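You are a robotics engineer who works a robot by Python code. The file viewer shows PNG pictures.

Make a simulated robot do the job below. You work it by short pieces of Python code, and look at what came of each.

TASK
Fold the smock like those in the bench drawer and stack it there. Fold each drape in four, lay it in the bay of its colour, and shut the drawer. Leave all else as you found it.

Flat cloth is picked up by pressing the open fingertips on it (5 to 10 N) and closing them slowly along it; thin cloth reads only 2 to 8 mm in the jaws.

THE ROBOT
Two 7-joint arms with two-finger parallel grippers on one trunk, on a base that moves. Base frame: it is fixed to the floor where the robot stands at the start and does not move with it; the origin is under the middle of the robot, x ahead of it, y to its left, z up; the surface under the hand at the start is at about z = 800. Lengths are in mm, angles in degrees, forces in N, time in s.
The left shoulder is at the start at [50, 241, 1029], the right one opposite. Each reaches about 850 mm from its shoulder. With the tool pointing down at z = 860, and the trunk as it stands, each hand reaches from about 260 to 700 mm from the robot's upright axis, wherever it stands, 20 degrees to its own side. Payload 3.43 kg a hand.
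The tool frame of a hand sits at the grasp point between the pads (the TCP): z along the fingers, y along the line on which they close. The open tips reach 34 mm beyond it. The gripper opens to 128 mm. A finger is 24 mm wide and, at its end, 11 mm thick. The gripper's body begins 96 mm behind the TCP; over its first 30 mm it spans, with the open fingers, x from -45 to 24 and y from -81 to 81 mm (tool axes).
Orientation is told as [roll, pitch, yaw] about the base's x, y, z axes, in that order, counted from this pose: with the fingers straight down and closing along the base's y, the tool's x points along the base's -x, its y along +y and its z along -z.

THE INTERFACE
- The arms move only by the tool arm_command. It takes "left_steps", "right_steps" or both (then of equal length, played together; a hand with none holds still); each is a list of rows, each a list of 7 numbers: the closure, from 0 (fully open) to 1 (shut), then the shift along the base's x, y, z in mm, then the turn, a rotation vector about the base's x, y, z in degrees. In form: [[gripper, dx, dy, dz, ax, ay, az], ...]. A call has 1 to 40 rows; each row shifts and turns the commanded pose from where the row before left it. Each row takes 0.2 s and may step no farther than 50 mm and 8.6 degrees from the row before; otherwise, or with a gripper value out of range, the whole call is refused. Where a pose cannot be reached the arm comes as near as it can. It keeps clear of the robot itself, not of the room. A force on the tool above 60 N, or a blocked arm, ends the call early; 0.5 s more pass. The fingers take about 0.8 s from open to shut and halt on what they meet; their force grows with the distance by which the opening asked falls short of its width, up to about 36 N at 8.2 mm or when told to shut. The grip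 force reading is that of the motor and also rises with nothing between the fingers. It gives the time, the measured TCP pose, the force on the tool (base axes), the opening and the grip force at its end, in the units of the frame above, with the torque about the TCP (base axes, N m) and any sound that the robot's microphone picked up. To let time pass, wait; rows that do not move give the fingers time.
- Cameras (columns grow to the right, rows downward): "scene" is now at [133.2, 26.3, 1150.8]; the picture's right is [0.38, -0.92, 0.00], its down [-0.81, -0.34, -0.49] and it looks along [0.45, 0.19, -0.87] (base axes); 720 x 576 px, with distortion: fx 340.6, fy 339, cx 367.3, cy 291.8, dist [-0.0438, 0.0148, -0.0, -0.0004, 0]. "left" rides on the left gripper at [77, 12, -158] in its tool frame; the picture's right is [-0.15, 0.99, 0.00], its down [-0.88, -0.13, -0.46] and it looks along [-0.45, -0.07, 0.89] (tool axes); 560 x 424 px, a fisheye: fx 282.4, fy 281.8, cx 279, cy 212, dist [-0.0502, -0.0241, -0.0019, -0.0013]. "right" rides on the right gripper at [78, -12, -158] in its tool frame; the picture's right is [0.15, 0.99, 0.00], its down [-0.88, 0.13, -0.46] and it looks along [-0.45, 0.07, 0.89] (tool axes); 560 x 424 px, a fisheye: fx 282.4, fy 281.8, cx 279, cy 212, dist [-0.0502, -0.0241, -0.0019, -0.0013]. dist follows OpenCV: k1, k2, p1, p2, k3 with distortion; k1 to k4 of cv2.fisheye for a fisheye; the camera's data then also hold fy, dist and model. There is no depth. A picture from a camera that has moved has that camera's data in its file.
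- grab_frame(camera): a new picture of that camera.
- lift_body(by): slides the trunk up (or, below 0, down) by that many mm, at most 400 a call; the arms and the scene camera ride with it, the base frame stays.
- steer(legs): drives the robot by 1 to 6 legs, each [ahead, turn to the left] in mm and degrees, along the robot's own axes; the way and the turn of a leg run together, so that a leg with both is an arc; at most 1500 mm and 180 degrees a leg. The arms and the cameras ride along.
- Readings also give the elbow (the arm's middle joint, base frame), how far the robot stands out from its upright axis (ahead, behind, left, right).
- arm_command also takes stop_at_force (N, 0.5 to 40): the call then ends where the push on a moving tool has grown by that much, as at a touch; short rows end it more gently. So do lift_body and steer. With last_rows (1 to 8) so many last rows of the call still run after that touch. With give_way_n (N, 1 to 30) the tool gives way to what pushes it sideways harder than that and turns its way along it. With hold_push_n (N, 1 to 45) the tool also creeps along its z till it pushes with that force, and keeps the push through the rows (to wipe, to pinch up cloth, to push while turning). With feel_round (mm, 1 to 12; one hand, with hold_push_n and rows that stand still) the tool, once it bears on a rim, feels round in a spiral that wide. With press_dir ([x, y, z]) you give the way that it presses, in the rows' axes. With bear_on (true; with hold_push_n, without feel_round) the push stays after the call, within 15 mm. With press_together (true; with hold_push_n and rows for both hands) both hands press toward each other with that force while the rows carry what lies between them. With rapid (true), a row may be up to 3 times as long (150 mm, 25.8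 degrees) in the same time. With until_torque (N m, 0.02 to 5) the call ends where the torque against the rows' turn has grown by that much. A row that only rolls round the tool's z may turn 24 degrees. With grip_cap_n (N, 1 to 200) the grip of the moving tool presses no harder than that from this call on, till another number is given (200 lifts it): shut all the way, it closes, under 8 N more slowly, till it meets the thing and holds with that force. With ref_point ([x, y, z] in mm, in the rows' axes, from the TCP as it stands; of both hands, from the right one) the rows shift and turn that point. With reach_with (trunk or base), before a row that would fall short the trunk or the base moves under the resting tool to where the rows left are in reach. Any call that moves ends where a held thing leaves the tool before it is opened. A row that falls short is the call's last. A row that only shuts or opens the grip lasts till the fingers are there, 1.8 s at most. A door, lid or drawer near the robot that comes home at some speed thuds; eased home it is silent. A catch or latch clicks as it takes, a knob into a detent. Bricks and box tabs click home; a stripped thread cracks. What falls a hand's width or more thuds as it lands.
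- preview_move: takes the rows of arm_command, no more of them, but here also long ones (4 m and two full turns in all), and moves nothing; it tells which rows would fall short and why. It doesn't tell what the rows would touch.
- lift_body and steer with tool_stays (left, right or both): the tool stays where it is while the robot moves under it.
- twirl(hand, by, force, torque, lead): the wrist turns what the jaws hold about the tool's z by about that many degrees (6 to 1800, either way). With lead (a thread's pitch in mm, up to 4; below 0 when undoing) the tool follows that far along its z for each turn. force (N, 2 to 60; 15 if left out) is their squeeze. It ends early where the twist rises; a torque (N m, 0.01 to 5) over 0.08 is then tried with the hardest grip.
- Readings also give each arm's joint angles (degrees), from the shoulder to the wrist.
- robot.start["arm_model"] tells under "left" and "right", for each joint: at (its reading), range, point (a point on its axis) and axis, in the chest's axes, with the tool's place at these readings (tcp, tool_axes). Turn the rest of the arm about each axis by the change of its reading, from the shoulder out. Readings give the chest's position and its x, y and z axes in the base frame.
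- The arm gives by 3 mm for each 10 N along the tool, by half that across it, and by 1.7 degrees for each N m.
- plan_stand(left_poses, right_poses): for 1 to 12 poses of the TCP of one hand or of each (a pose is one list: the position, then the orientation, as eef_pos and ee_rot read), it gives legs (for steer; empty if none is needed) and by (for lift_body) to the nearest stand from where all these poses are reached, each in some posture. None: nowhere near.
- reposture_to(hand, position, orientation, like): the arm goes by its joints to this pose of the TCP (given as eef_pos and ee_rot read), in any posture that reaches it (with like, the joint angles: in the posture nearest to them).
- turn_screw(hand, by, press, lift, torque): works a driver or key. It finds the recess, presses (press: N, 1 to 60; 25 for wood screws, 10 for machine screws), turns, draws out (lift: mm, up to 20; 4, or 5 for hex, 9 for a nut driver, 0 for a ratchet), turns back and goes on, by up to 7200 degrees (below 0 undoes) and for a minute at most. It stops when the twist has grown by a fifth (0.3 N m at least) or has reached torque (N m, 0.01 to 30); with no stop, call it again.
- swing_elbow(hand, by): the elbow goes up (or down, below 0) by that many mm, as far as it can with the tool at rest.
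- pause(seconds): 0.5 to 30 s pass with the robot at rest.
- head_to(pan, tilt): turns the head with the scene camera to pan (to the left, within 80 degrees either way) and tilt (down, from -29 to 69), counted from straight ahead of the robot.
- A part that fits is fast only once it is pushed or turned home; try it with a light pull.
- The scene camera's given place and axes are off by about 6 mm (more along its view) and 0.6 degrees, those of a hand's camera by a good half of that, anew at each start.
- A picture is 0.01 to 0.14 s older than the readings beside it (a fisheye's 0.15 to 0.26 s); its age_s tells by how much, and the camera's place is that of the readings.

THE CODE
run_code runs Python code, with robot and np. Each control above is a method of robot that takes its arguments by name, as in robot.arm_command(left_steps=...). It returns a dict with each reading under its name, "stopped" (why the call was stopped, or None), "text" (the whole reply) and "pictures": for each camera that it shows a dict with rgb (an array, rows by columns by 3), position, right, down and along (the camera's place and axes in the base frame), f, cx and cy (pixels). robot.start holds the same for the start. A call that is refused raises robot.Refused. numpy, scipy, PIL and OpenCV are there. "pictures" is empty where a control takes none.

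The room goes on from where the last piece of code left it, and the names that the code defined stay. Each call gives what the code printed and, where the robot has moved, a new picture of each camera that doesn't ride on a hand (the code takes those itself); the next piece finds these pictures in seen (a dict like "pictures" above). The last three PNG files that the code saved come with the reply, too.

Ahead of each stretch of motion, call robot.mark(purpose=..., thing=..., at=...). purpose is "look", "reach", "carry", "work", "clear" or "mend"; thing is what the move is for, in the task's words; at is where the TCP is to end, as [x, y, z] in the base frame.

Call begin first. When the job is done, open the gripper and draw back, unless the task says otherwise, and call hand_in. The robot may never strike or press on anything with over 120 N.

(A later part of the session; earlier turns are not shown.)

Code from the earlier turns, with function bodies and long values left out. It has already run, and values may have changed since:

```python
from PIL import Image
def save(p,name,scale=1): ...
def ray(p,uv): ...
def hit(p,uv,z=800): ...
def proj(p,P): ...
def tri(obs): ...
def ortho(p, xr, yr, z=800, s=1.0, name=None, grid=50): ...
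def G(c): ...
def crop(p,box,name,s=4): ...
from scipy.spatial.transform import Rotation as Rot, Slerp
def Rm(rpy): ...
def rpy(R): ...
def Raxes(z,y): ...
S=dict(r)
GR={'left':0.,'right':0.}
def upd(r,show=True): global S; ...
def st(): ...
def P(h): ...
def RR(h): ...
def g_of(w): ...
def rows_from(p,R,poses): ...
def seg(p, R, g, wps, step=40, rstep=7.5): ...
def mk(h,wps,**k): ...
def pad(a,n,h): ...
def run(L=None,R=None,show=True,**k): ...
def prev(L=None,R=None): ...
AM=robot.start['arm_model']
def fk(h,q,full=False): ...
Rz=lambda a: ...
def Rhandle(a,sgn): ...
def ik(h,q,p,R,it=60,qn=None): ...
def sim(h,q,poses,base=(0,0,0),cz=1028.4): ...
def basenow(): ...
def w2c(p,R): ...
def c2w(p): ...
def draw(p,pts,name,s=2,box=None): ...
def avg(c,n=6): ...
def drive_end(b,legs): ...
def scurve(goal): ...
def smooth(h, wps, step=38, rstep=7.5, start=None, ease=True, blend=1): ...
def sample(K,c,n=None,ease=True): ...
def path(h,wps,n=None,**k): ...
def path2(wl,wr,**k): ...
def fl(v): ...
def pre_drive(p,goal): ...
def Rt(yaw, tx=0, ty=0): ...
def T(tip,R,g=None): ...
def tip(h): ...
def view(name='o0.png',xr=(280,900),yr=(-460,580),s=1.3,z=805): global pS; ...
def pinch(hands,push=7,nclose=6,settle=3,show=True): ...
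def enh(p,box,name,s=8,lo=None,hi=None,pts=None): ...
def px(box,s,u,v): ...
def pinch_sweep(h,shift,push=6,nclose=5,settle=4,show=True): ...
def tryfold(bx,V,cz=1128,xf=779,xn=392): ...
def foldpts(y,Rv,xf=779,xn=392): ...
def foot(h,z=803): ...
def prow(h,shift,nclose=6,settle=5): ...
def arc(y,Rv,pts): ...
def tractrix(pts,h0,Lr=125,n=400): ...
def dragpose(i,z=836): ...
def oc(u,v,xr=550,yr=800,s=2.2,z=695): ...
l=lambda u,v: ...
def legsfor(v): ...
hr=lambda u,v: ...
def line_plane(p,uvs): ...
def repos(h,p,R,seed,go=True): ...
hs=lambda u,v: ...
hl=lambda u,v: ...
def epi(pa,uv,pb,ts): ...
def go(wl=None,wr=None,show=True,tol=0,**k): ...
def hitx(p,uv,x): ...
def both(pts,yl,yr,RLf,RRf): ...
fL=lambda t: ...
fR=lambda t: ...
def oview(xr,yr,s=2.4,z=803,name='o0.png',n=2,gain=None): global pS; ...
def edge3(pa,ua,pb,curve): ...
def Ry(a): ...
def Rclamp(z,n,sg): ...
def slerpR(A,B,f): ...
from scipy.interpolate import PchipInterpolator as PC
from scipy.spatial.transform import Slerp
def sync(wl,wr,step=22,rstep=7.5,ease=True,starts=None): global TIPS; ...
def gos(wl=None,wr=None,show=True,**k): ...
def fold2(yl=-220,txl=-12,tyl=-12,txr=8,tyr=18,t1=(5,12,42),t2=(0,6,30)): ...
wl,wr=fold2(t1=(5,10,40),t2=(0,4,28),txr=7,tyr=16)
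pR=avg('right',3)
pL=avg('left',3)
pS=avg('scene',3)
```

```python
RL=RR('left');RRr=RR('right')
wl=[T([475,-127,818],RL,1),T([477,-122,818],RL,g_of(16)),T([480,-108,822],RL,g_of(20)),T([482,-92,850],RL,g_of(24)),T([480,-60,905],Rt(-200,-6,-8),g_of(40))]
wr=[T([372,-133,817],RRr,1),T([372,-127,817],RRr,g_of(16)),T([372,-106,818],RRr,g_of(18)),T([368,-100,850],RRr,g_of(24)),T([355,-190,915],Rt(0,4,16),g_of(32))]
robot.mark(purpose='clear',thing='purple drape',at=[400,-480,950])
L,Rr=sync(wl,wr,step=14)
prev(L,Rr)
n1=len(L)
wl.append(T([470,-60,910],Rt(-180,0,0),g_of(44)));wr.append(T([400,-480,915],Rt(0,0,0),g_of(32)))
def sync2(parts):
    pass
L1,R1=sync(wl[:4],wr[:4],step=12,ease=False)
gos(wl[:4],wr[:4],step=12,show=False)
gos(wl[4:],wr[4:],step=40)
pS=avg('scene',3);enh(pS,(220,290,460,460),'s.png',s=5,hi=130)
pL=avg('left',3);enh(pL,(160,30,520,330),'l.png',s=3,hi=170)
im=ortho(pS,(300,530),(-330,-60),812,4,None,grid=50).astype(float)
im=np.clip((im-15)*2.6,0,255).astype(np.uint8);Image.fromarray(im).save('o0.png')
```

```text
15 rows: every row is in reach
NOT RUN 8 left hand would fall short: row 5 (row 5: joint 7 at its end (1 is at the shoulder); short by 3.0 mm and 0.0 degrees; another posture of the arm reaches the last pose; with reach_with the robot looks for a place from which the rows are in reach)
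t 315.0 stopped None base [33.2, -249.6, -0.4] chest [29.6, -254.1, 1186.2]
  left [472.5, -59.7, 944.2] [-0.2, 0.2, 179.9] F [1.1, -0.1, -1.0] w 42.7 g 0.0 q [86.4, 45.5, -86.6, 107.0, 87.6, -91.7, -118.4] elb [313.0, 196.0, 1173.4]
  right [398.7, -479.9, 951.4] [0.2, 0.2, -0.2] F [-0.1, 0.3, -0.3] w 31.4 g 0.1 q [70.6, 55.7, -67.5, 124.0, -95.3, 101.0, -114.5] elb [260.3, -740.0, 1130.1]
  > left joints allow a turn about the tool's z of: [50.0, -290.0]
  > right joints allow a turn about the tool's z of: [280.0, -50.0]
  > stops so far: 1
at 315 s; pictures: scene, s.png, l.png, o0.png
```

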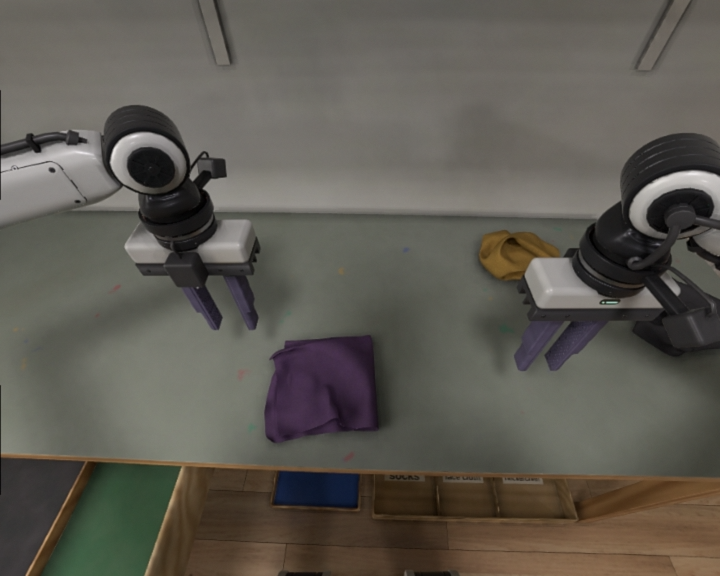

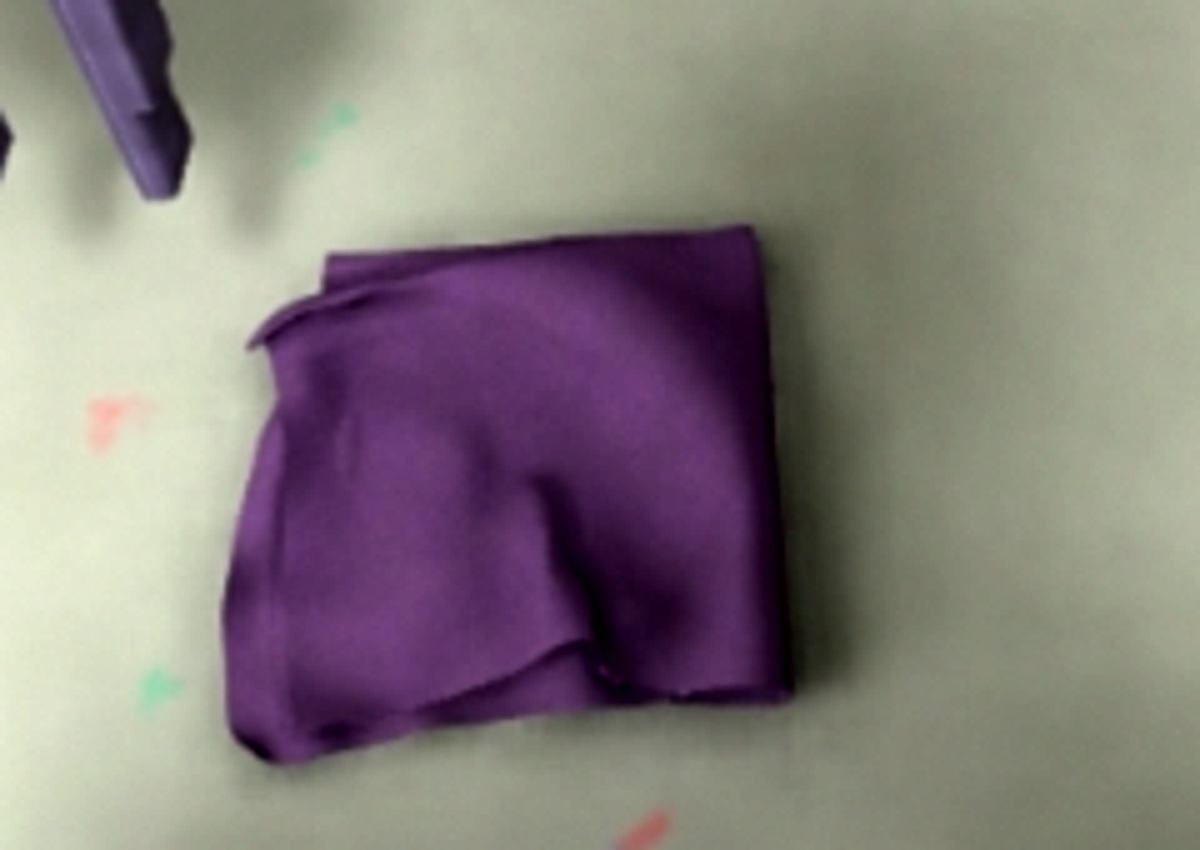

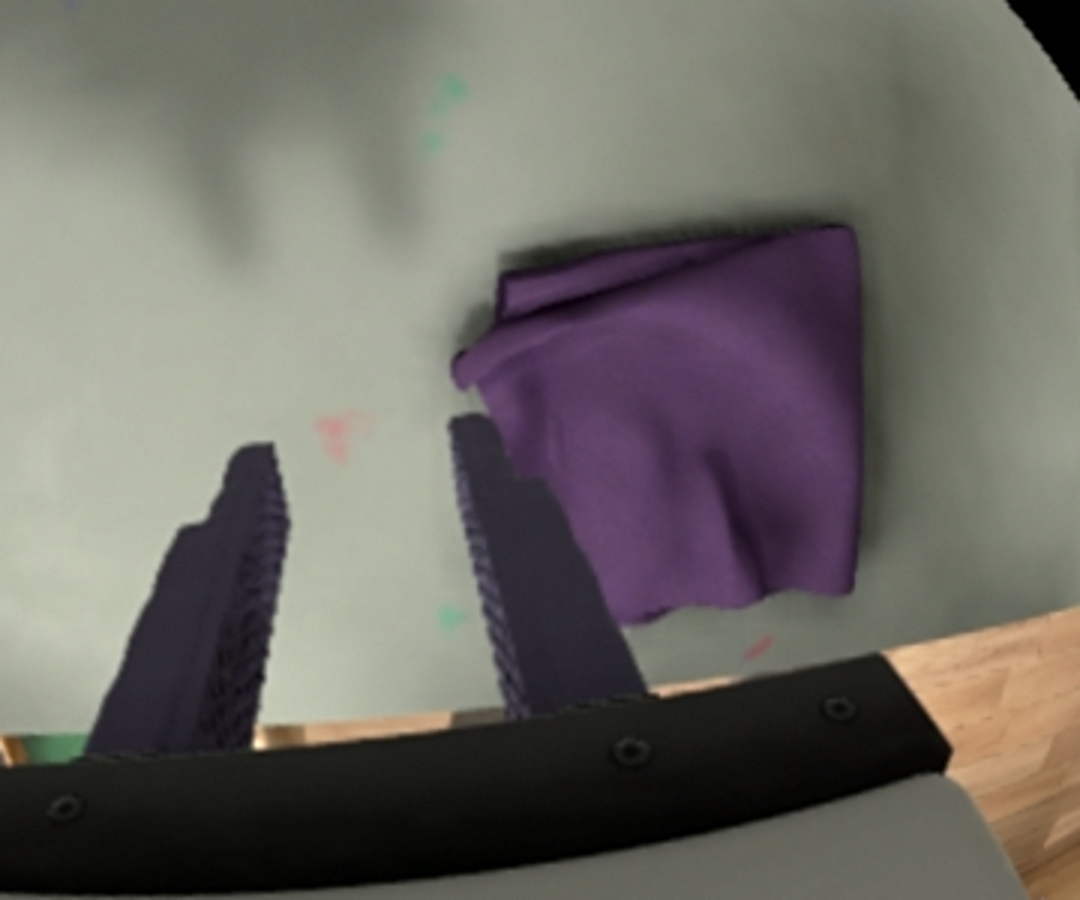

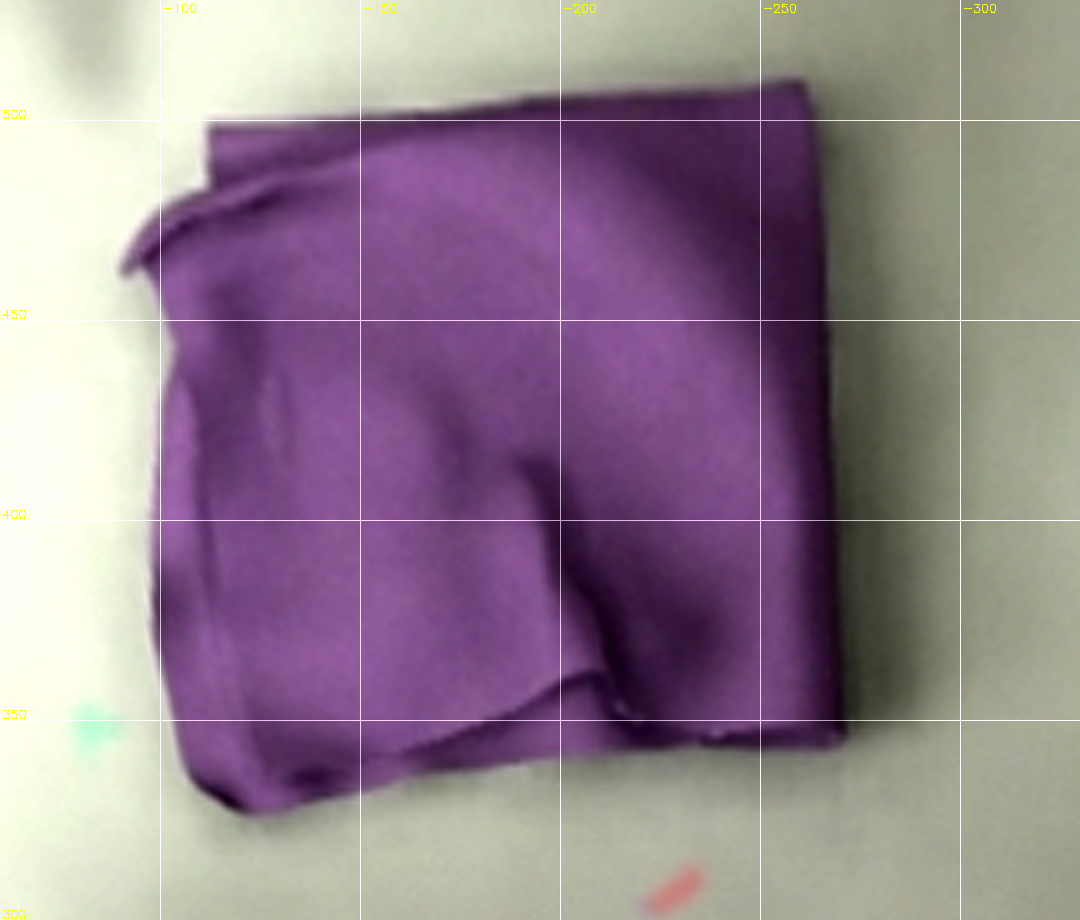

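```python
print(S['left_joint angles'],S.keys())
Rg=Rt(-180,0,8);Rb=Rt(-92)
w=[T([430,-215,870],Rg,g_of(44)),T([423,-249,835],Rg,g_of(44)),T([423,-249,808],Rg,g_of(44)),T([423,-215,900],Rt(-180),1),T([415,-150,1010],Rt(-175),1),T([330,130,1000],Rt(-135),1),T([100,330,950],Rt(-100),1),T([-95,362,860],Rb,1),T([-90,362,800],Rb,1),T([-20,359,715],Rb,1),T([57,357,668],Rb,1)]
L,_=sync(w,None,step=45);prev(L=L)
```

```text
[86.4, 45.5, -86.6, 107.0, 87.6, -91.7, -118.4] dict_keys(['stopped', 'text', 't', 'left_eef_pos', 'left_ee_rot', 'left_ft_force', 'left_torque', 'left_width', 'left_grip_force', 'left_joint angles', 'left_elbow', 'right_eef_pos', 'right_ee_rot', 'right_ft_force', 'right_torque', 'right_width', 'right_grip_force', 'right_joint angles', 'right_elbow', "left joints allow a turn about the tool's z of", "right joints allow a turn about the tool's z of", 'trunk travel left (down, up)', 'robot x, y, heading', 'stands out', 'chest position', 'chest axes', 'head pan, tilt', 'stops so far', 'pictures'])
37 rows: left hand would fall short: row 27, 28, 29, 30, 31, 32, 33, 34, 35, 36, 37 (row 27: joint 2, 6 at its end (1 is at the shoulder); short by 53.0 mm and 2.0 degrees; another posture of the arm reaches the last pose; with reach_with the robot looks for a place from which the rows are in reach)
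at 315 s; pictures: scene
```

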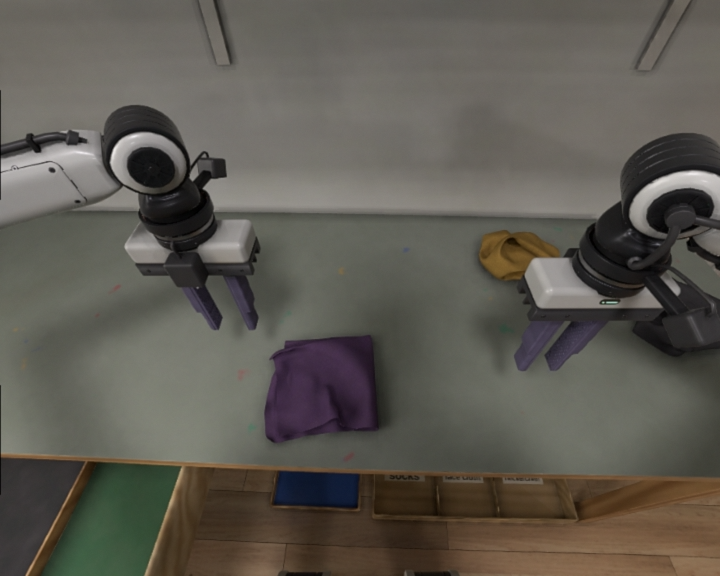

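```python
print(S['stands out'],S['trunk travel left (down, up)'])
am=robot.start['arm_model']['left']
print([(j['range']) for j in am['joints']] if 'joints' in am else am)
pL=avg('left',2);enh(pL,(0,0,560,424),'l.png',s=2)
pR=avg('right',2);enh(pR,(0,0,560,424),'r.png',s=2)
```

```text
[543.0, 280.0, 510.0, 553.0] [-358.0, 43.0]
{'at': [18.72, 114.71, -13.7, 125.13, 112.87, -81.96, 26.51], 'range': [[-66.0, 170.0], [-23.0, 147.0], [-147.0, 147.0], [2.0, 144.0], [-164.0, 164.0], [-115.0, 115.0], [-172.0, 172.0]], 'point': [[50.0, 176.8, 0.0], [50.0, 241.2, 0.0], [37.5, 325.6, 36.8], [28.2, 524.7, 124.9], [122.5, 498.3, 119.2], [303.3, 408.2, 90.8], [303.3, 408.3, 35.8]], 'axis': [[0.0, -1.0, 0.0], [0.9471, 0.0, 0.321], [0.1342, -0.9084, -0.3959], [0.0591, 0.4062, -0.9119], [-0.8863, 0.4417, 0.1393], [-0.4462, -0.8949, -0.0013], [-0.001, -0.001, 1.0]], 'slides': [False, False, False, False, False, False, False], 'tcp': [303.5, 408.5, -145.2], 'tool_axes': [[-1.0, -0.0001, -0.001], [-0.0001, 1.0, 0.001], [0.001, 0.001, -1.0]]}
at 315 s; pictures: l.png, r.png
```

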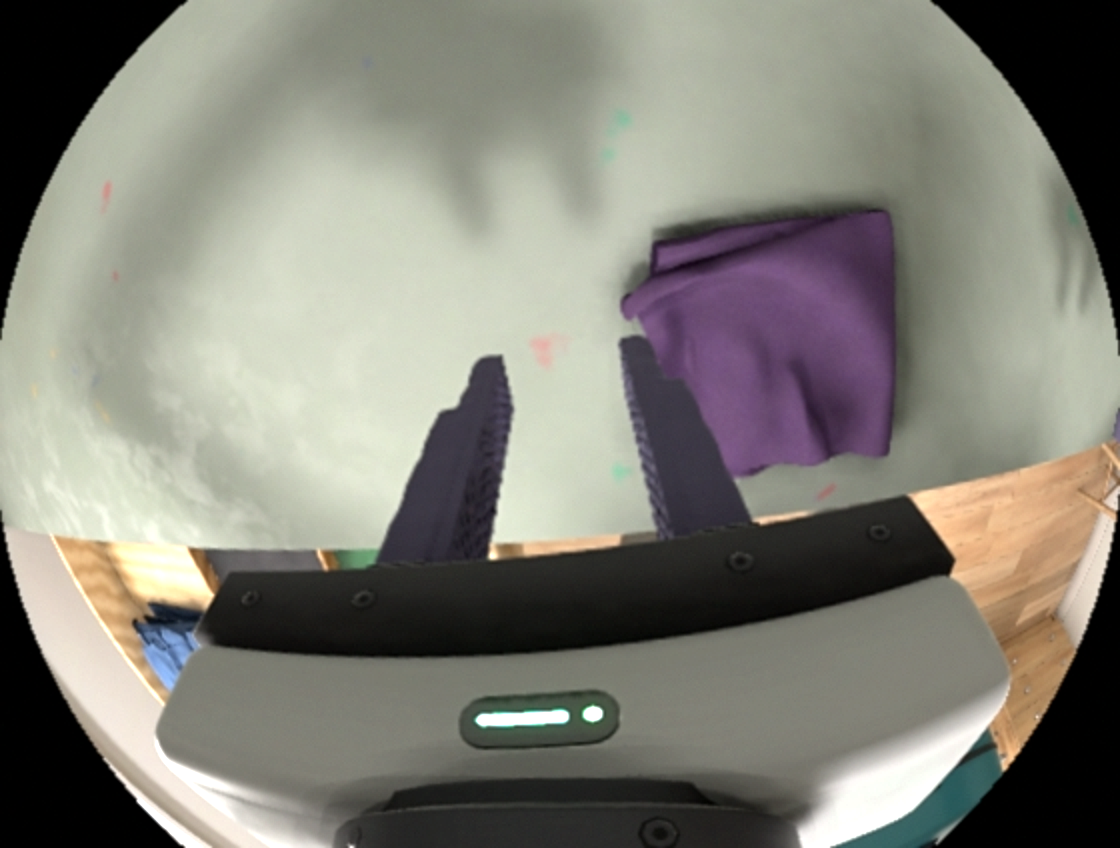

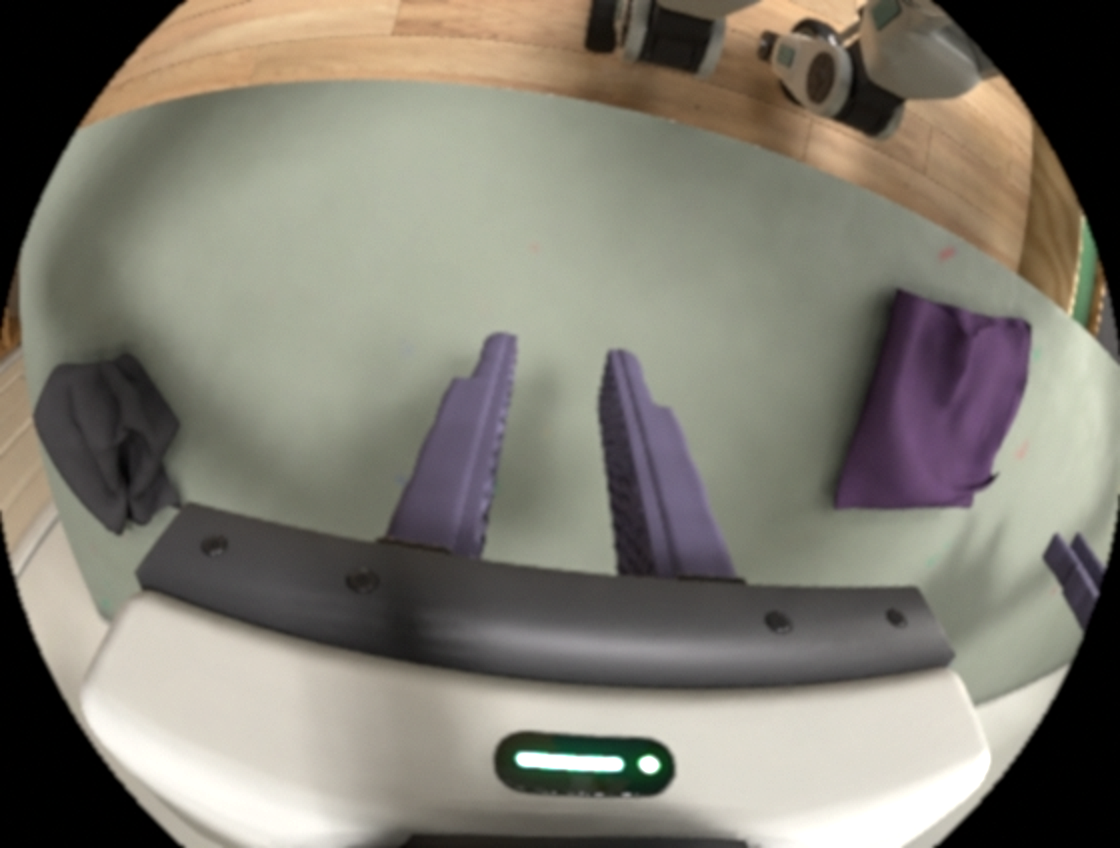

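```python
rg=np.array(AM['left']['range'])
def iks(h,tp,R,n=60,seed=0):
    rs=np.random.RandomState(seed);out=[];rg=np.array(AM[h]['range'])
    p=np.array(tp,float)-34*R[:,2]
    for i in range(n):
        q,e=ik(h,rg[:,0]+rs.rand(7)*(rg[:,1]-rg[:,0]),*w2c(p,R),it=60)
        if e<2: out.append((np.minimum(q-rg[:,0],rg[:,1]-q).min(),q,c2w(fk(h,q,True)[2][3])))
    return sorted(out,key=lambda a:-a[0])
for tp,R in [([-95,362,830],Rt(-92)),([57,357,668],Rt(-92)),([-100,150,830],Rt(-92)),([45,148,668],Rt(-92))]:
    print(tp)
    for m,q,el in iks('left',tp,R,40)[:6]: print('  ',round(m),q.round(),el.round())
print([hit(pS,u,z)[0].round() for u in [(280,573),(330,573),(405,573),(458,573)] for z in (120,)])
print([hit(pR,u,60)[0].round() for u in [(295,20),(360,32),(383,25),(420,62),(445,60)]])
```

```text
[-95, 362, 830]
   44 [123.  69.  85. 100.  82.  62. -79.] [ 160.  283. 1238.]
   38 [ 83.  67. 109. 100. -85. -77. 101.] [ 186.  279. 1168.]
   30 [140.  68.  75. 100.  76.  56. -78.] [ 142.  281. 1266.]
   20 [  10.  124. -127.  100. -140.  -33.  122.] [  43.  252. 1343.]
   20 [  12.  125. -127.  100.   37.   32.  -56.] [  38.  250. 1345.]
   18 [  14.  126. -128.  100. -146.  -31.  127.] [  31.  247. 1348.]
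[57, 357, 668]
   25 [  36.  105. -122.   94.  -33.   10.   23.] [  38.  291. 1231.]
   20 [ 44.  27. 127.  94. -50. -83. 132.] [261. 142. 986.]
   17 [ -49.  105.  -58.   94. -110.  -19.  117.] [ 137.  290. 1220.]
   17 [ 28.  18. 116.  94. 147.  95. -35.] [211.  99. 927.]
   17 [ 28.  18. 116.  94. 147.  95. -35.] [210.  98. 927.]
   17 [118.  72. 130.  94.  78.  23. -66.] [ 159.  286. 1212.]
[-100, 150, 830]
   7 [155.  71.  57. 137. -79. -57.  51.] [ 109.  285. 1268.]
   7 [158.  70.  55. 137. -79. -56.  51.] [ 106.  284. 1272.]
   7 [ -15.  112. -130.  137.  -80.  -52.   50.] [  96.  280. 1286.]
   7 [ -48.  106. -104.  137.  -77.  -64.   53.] [ 130.  290. 1234.]
   7 [ -10.  113. -134.  137.   99.   50. -131.] [  89.  277. 1296.]
   7 [ -12.  113. -132.  137.  100.   51. -130.] [  92.  278. 1292.]
[45, 148, 668]
   15 [-48.  97. -53. 129. -19. -36.  19.] [ 108.  296. 1192.]
   15 [  32.   97. -128.  129.  -10.  -33.    3.] [  61.  296. 1199.]
   15 [130.  83. 129. 129. -20. -36.  19.] [ 110.  296. 1192.]
   12 [ 39. -11. 134. 129. -21. -93. 130.] [264. -58. 939.]
   11 [  41.   98. -136.  129.   -9.  -33.   -0.] [  52.  296. 1200.]
   11 [ -55.  -12.   47.  129. -148.   81.   45.] [-163.  -60. 1000.]
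[array([175., -13., 120.]), array([ 174., -151.,  120.]), array([ 173., -358.,  120.]), array([ 171., -505.,  120.])]
[array([  65., -466.,   60.]), array([  57., -220.,   60.]), array([  -8., -131.,   60.]), array([99., 53., 60.]), array([ 37., 179.,  60.])]
at 315 s; pictures: none, as the robot has not moved
```

```python
Rg=Rt(-179,0,8)
robot.mark(purpose='reach',thing='purple drape',at=[424,-255,842])
ok=gos([T([436,-200,885],Rt(-180,0,4),g_of(44)),T([424,-249,848],Rg,g_of(44)),T([424,-250,834],Rg,g_of(44))],None,step=30)
pL=avg('left',3);enh(pL,(130,40,450,300),'l.png',s=4,hi=170,pts=foot('left',810))
pR2=avg('right',2)
```

```text
t 317.3 stopped None base [33.2, -249.6, -0.4] chest [28.9, -253.1, 1185.3]
  left [425.4, -253.9, 867.3] [-8.4, 0.1, -179.1] F [-0.1, -0.2, -0.2] w 42.7 g 0.1 q [80.4, 7.8, -94.8, 92.9, 79.6, -92.8, -92.8] elb [386.4, 11.8, 1131.3]
  right [398.6, -479.6, 951.6] [0.2, 0.1, -0.2] F [0.3, 0.2, -0.5] w 31.4 g 0.0 q [70.7, 55.6, -67.5, 124.0, -95.2, 101.1, -114.4] elb [260.6, -742.5, 1128.3]
  > left joints allow a turn about the tool's z of: [80.0, -270.0]
  > stops so far: 1
at 317 s; pictures: scene, l.png
```

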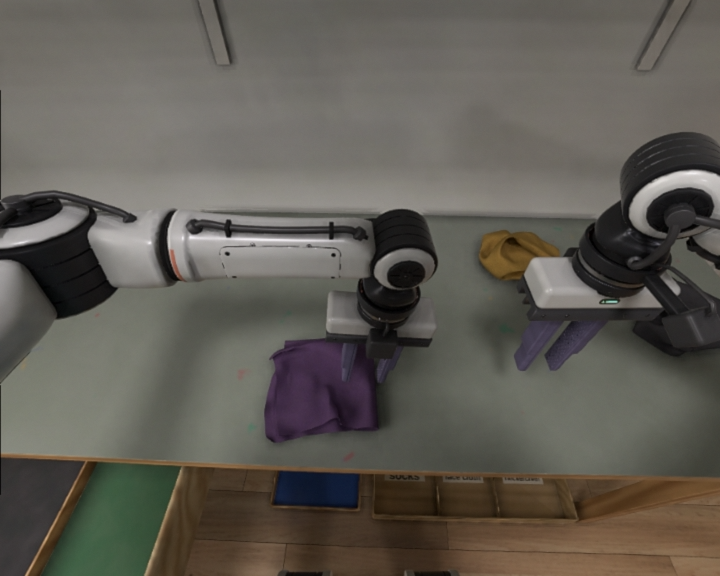

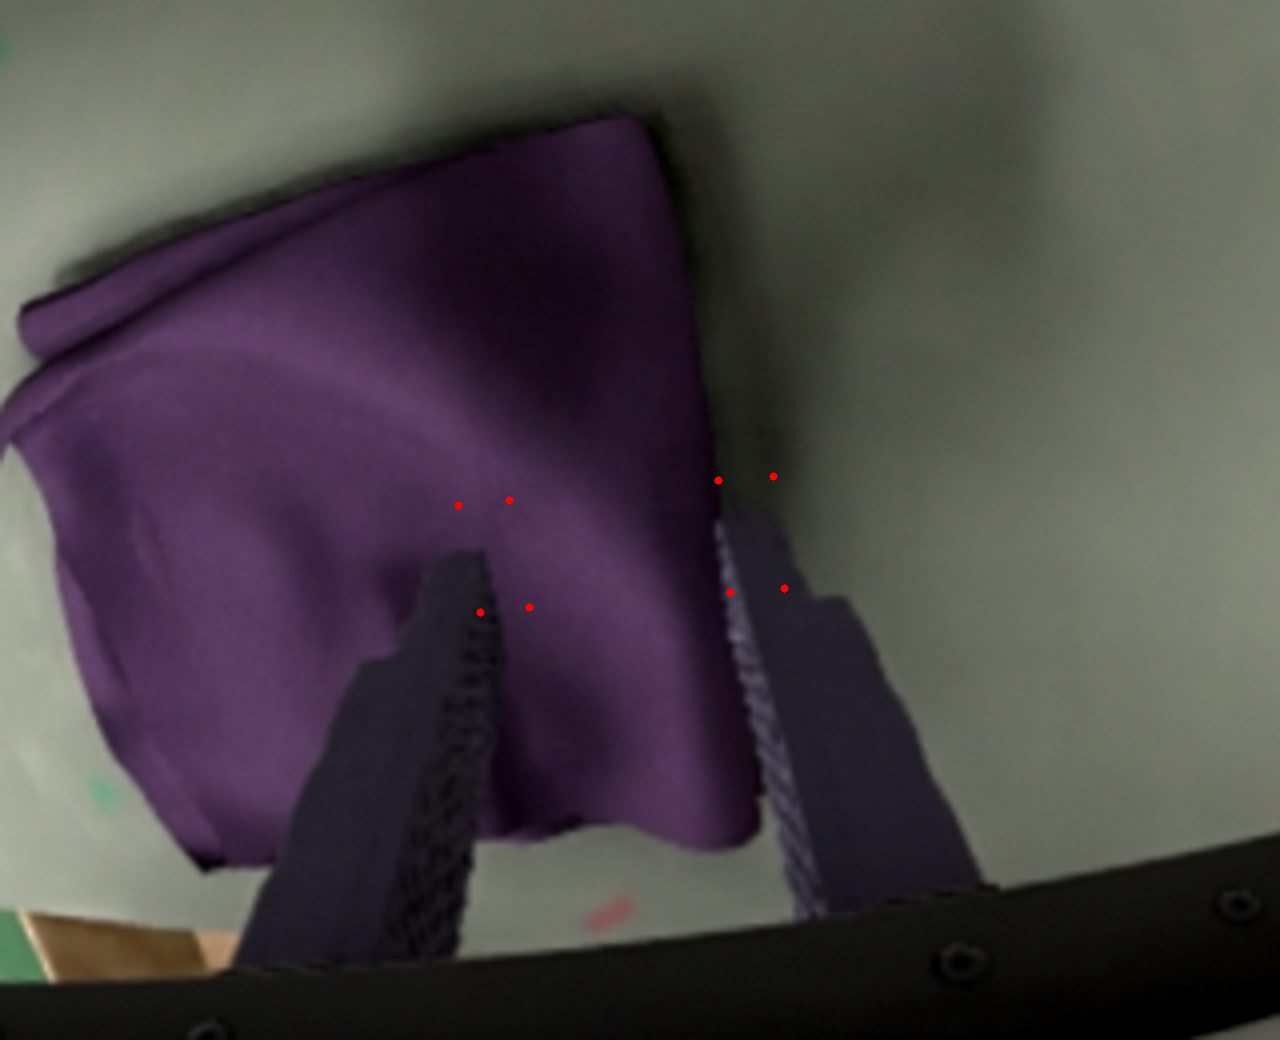

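```python
ok=gos([T([424,-253,822],Rg,g_of(44)),T([424,-253,809],Rg,g_of(44))],None,step=10,show=False)
if ok:
    r=pinch_sweep('left',[0,13,0],push=5,nclose=6,settle=2)
    print(tip('left'))
    if S['left_width']>3 and not S['stopped']:
        robot.mark(purpose='carry',thing='purple drape',at=[-4,359,705])
        gos([T([423,-232,860],Rt(-179,0,4),1),T([422,-200,930],Rt(-179),1),T([420,-165,1000],Rt(-175),1)],None,step=28)
pR=avg('right',3);enh(pR,(330,60,560,330),'r.png',s=4,hi=170)
pS=avg('scene',3);enh(pS,(200,230,460,460),'s.png',s=4,hi=130)
```

```text
t 320.6 stopped None base [33.2, -249.6, -0.4] chest [28.7, -253.2, 1185.3]
  left [423.1, -245.4, 837.3] [-7.4, 0.4, -179.0] F [0.3, -3.2, 6.0] w 8.0 g 8.1 q [77.5, 9.5, -96.7, 93.4, 76.4, -89.6, -93.2] elb [382.7, 17.6, 1116.3]
  right [398.4, -479.8, 951.3] [0.2, 0.1, -0.2] F [0.2, 0.2, -0.4] w 31.4 g 0.0 q [70.7, 55.6, -67.5, 124.0, -95.3, 101.0, -114.4] elb [260.6, -742.5, 1128.3]
  > left joints allow a turn about the tool's z of: [80.0, -280.0]
  > stops so far: 1
[ 423.25892508 -241.01750862  803.58400213]
t 323.1 stopped None base [33.2, -249.6, -0.4] chest [28.9, -252.9, 1185.5]
  left [418.9, -163.2, 1033.0] [-0.5, -0.4, -174.8] F [0.1, -0.2, 0.0] w 2.3 g 35.6 q [93.3, 29.7, -78.1, 110.1, 97.8, -102.1, -92.9] elb [357.6, 122.4, 1205.1]
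  right [398.5, -479.6, 951.5] [0.2, 0.1, -0.2] F [-0.4, -0.5, 0.5] w 31.4 g 0.0 q [70.7, 55.6, -67.5, 124.0, -95.3, 101.1, -114.4] elb [260.6, -742.5, 1128.3]
  > left joints allow a turn about the tool's z of: [80.0, -270.0]
  > stops so far: 1
at 324 s; pictures: scene, r.png, s.png
```

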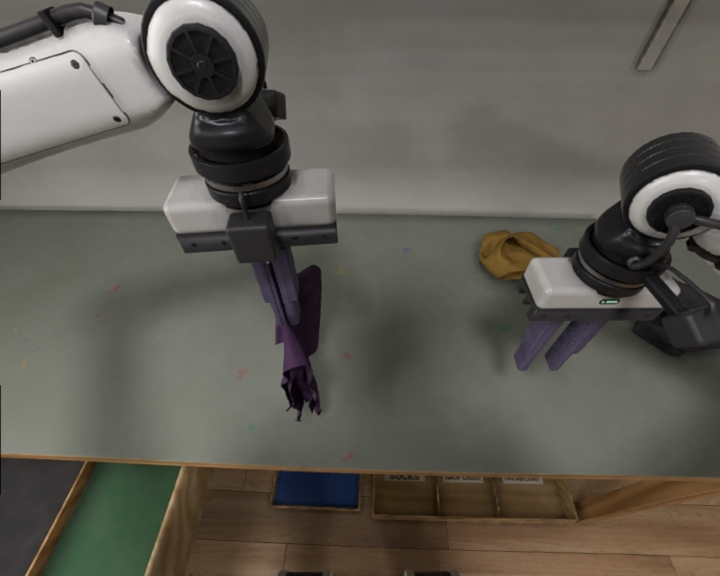

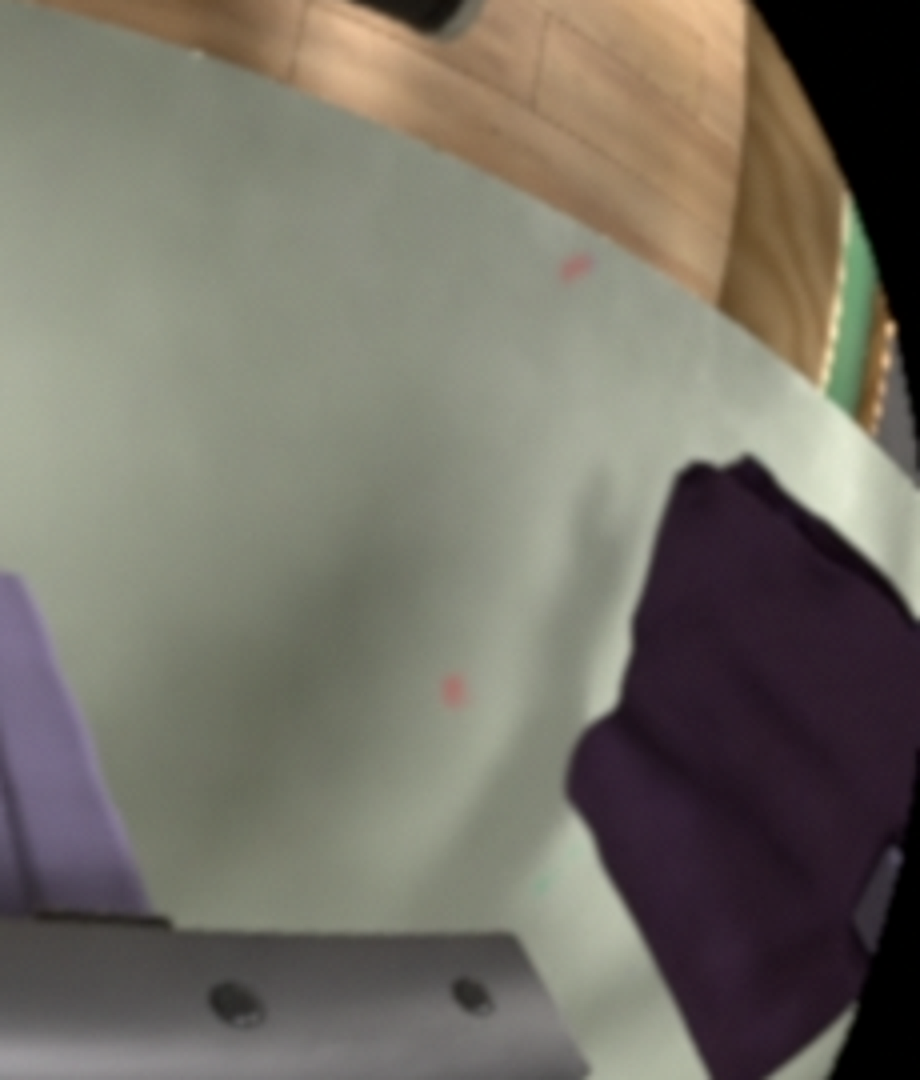

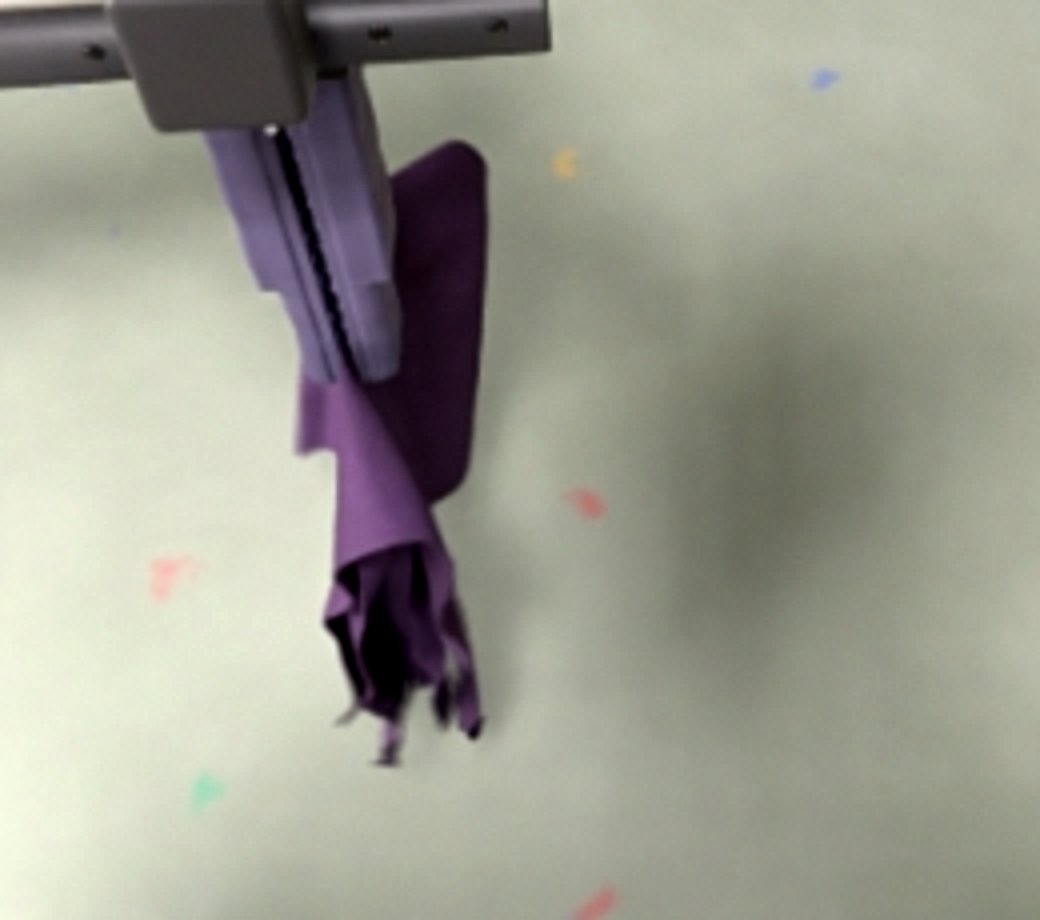

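```python
robot.mark(purpose='look',thing='bench drawer',at=fl(P('left')))
upd(robot.head_to(pan=62,tilt=60),False)
pS=avg('scene',3);Image.fromarray(pS['rgb']).resize((1440,1152),Image.BICUBIC).save('s.png')
im=ortho(pS,(-250,400),(-50,750),651,1.5,None,grid=50);Image.fromarray(im).save('o0.png')
print(pS['position'],S['left_width'])
```

```text
[ 132.3 -192.1 1309.4] 2.3
at 325 s; pictures: scene, s.png, o0.png
```

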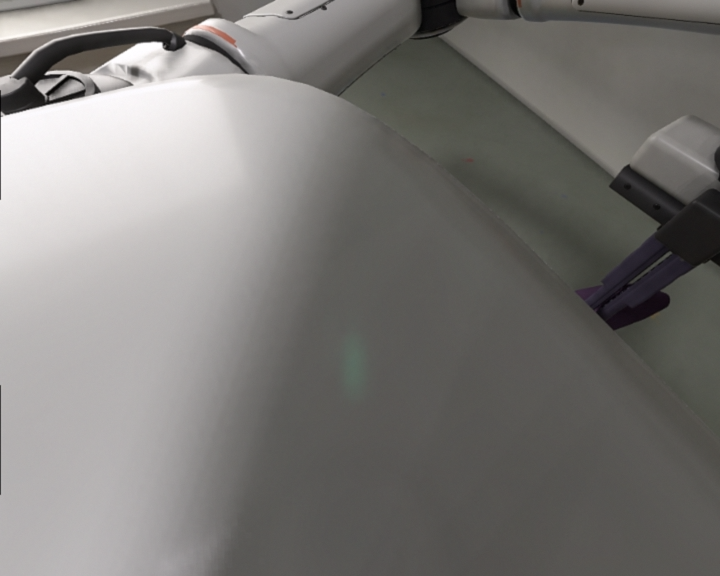

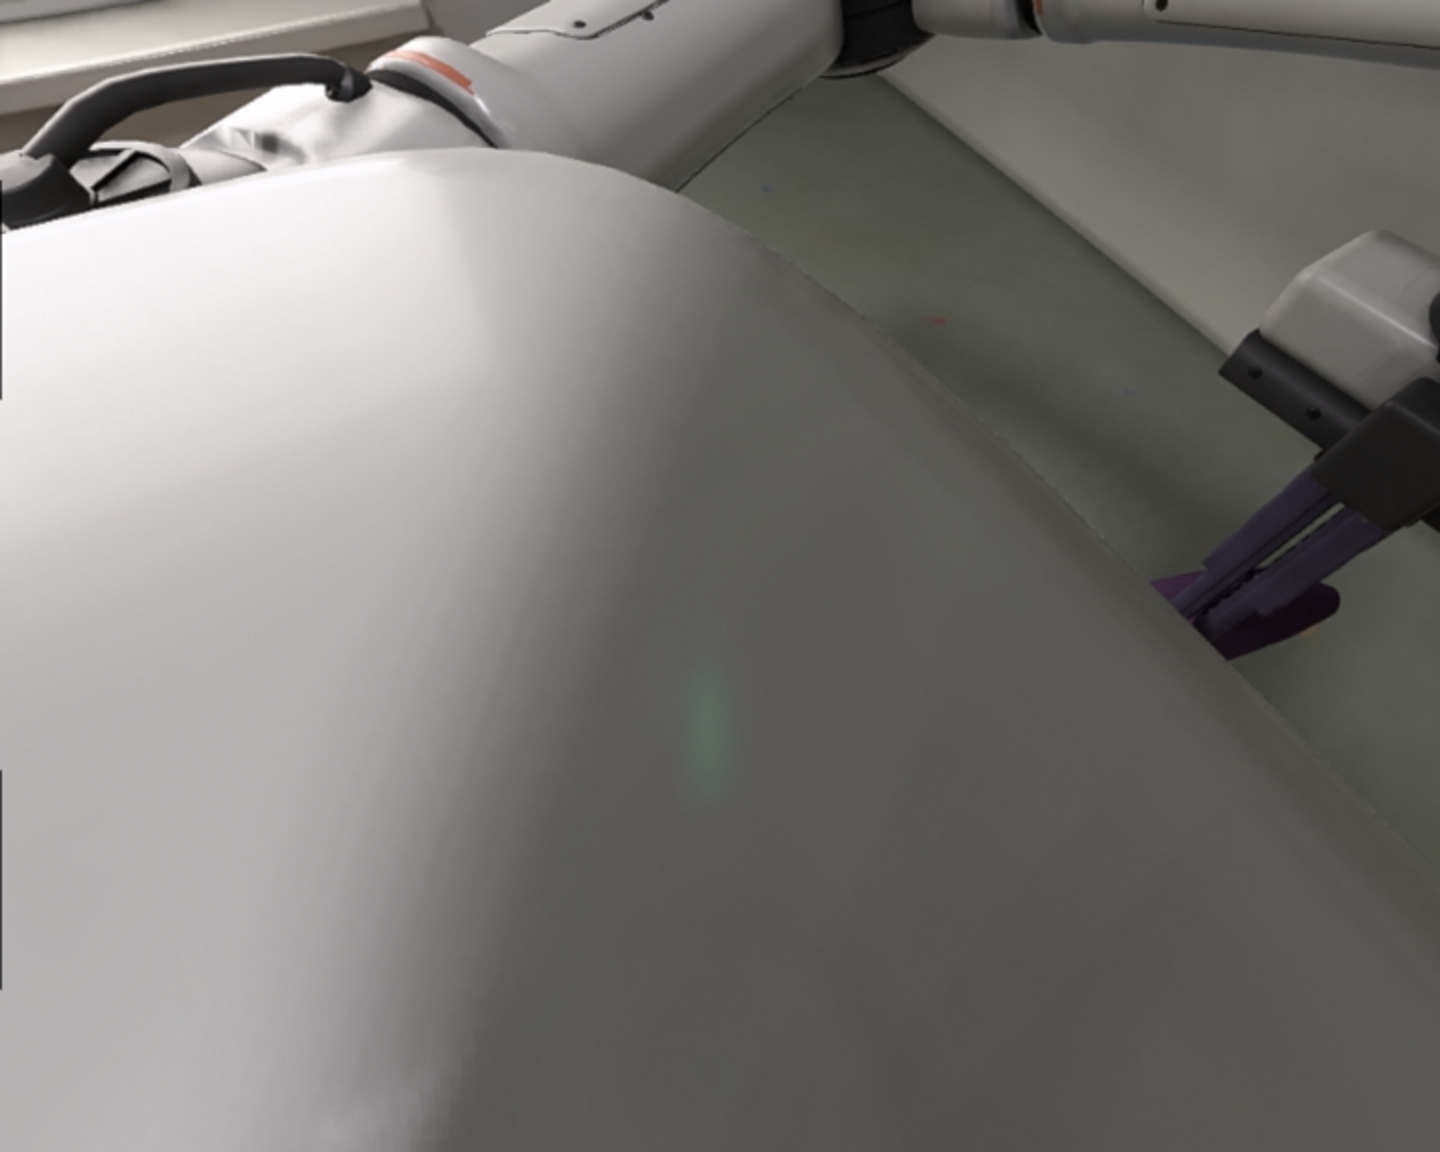

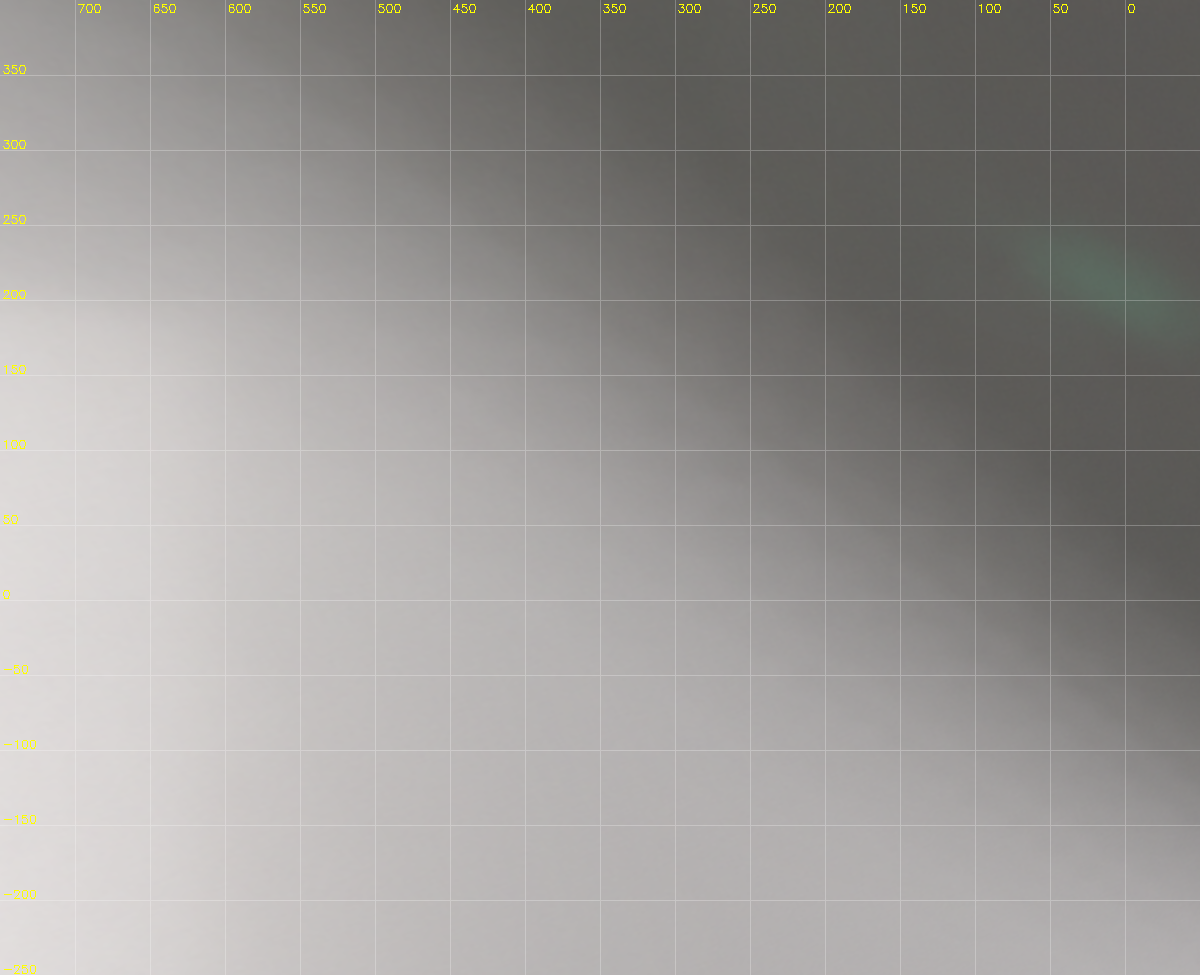

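```python
pR=avg('right',6);a=enh(pR,(220,0,520,110),'r.png',s=5,hi=230,lo=0)
im=ortho(pR,(-400,400),(-700,300),0,1.2,None,grid=50);Image.fromarray(im).save('o0.png')
print(pR['position'])
```

```text
[ 321.7 -492.7 1111.1]
at 325 s; pictures: r.png, o0.png
```

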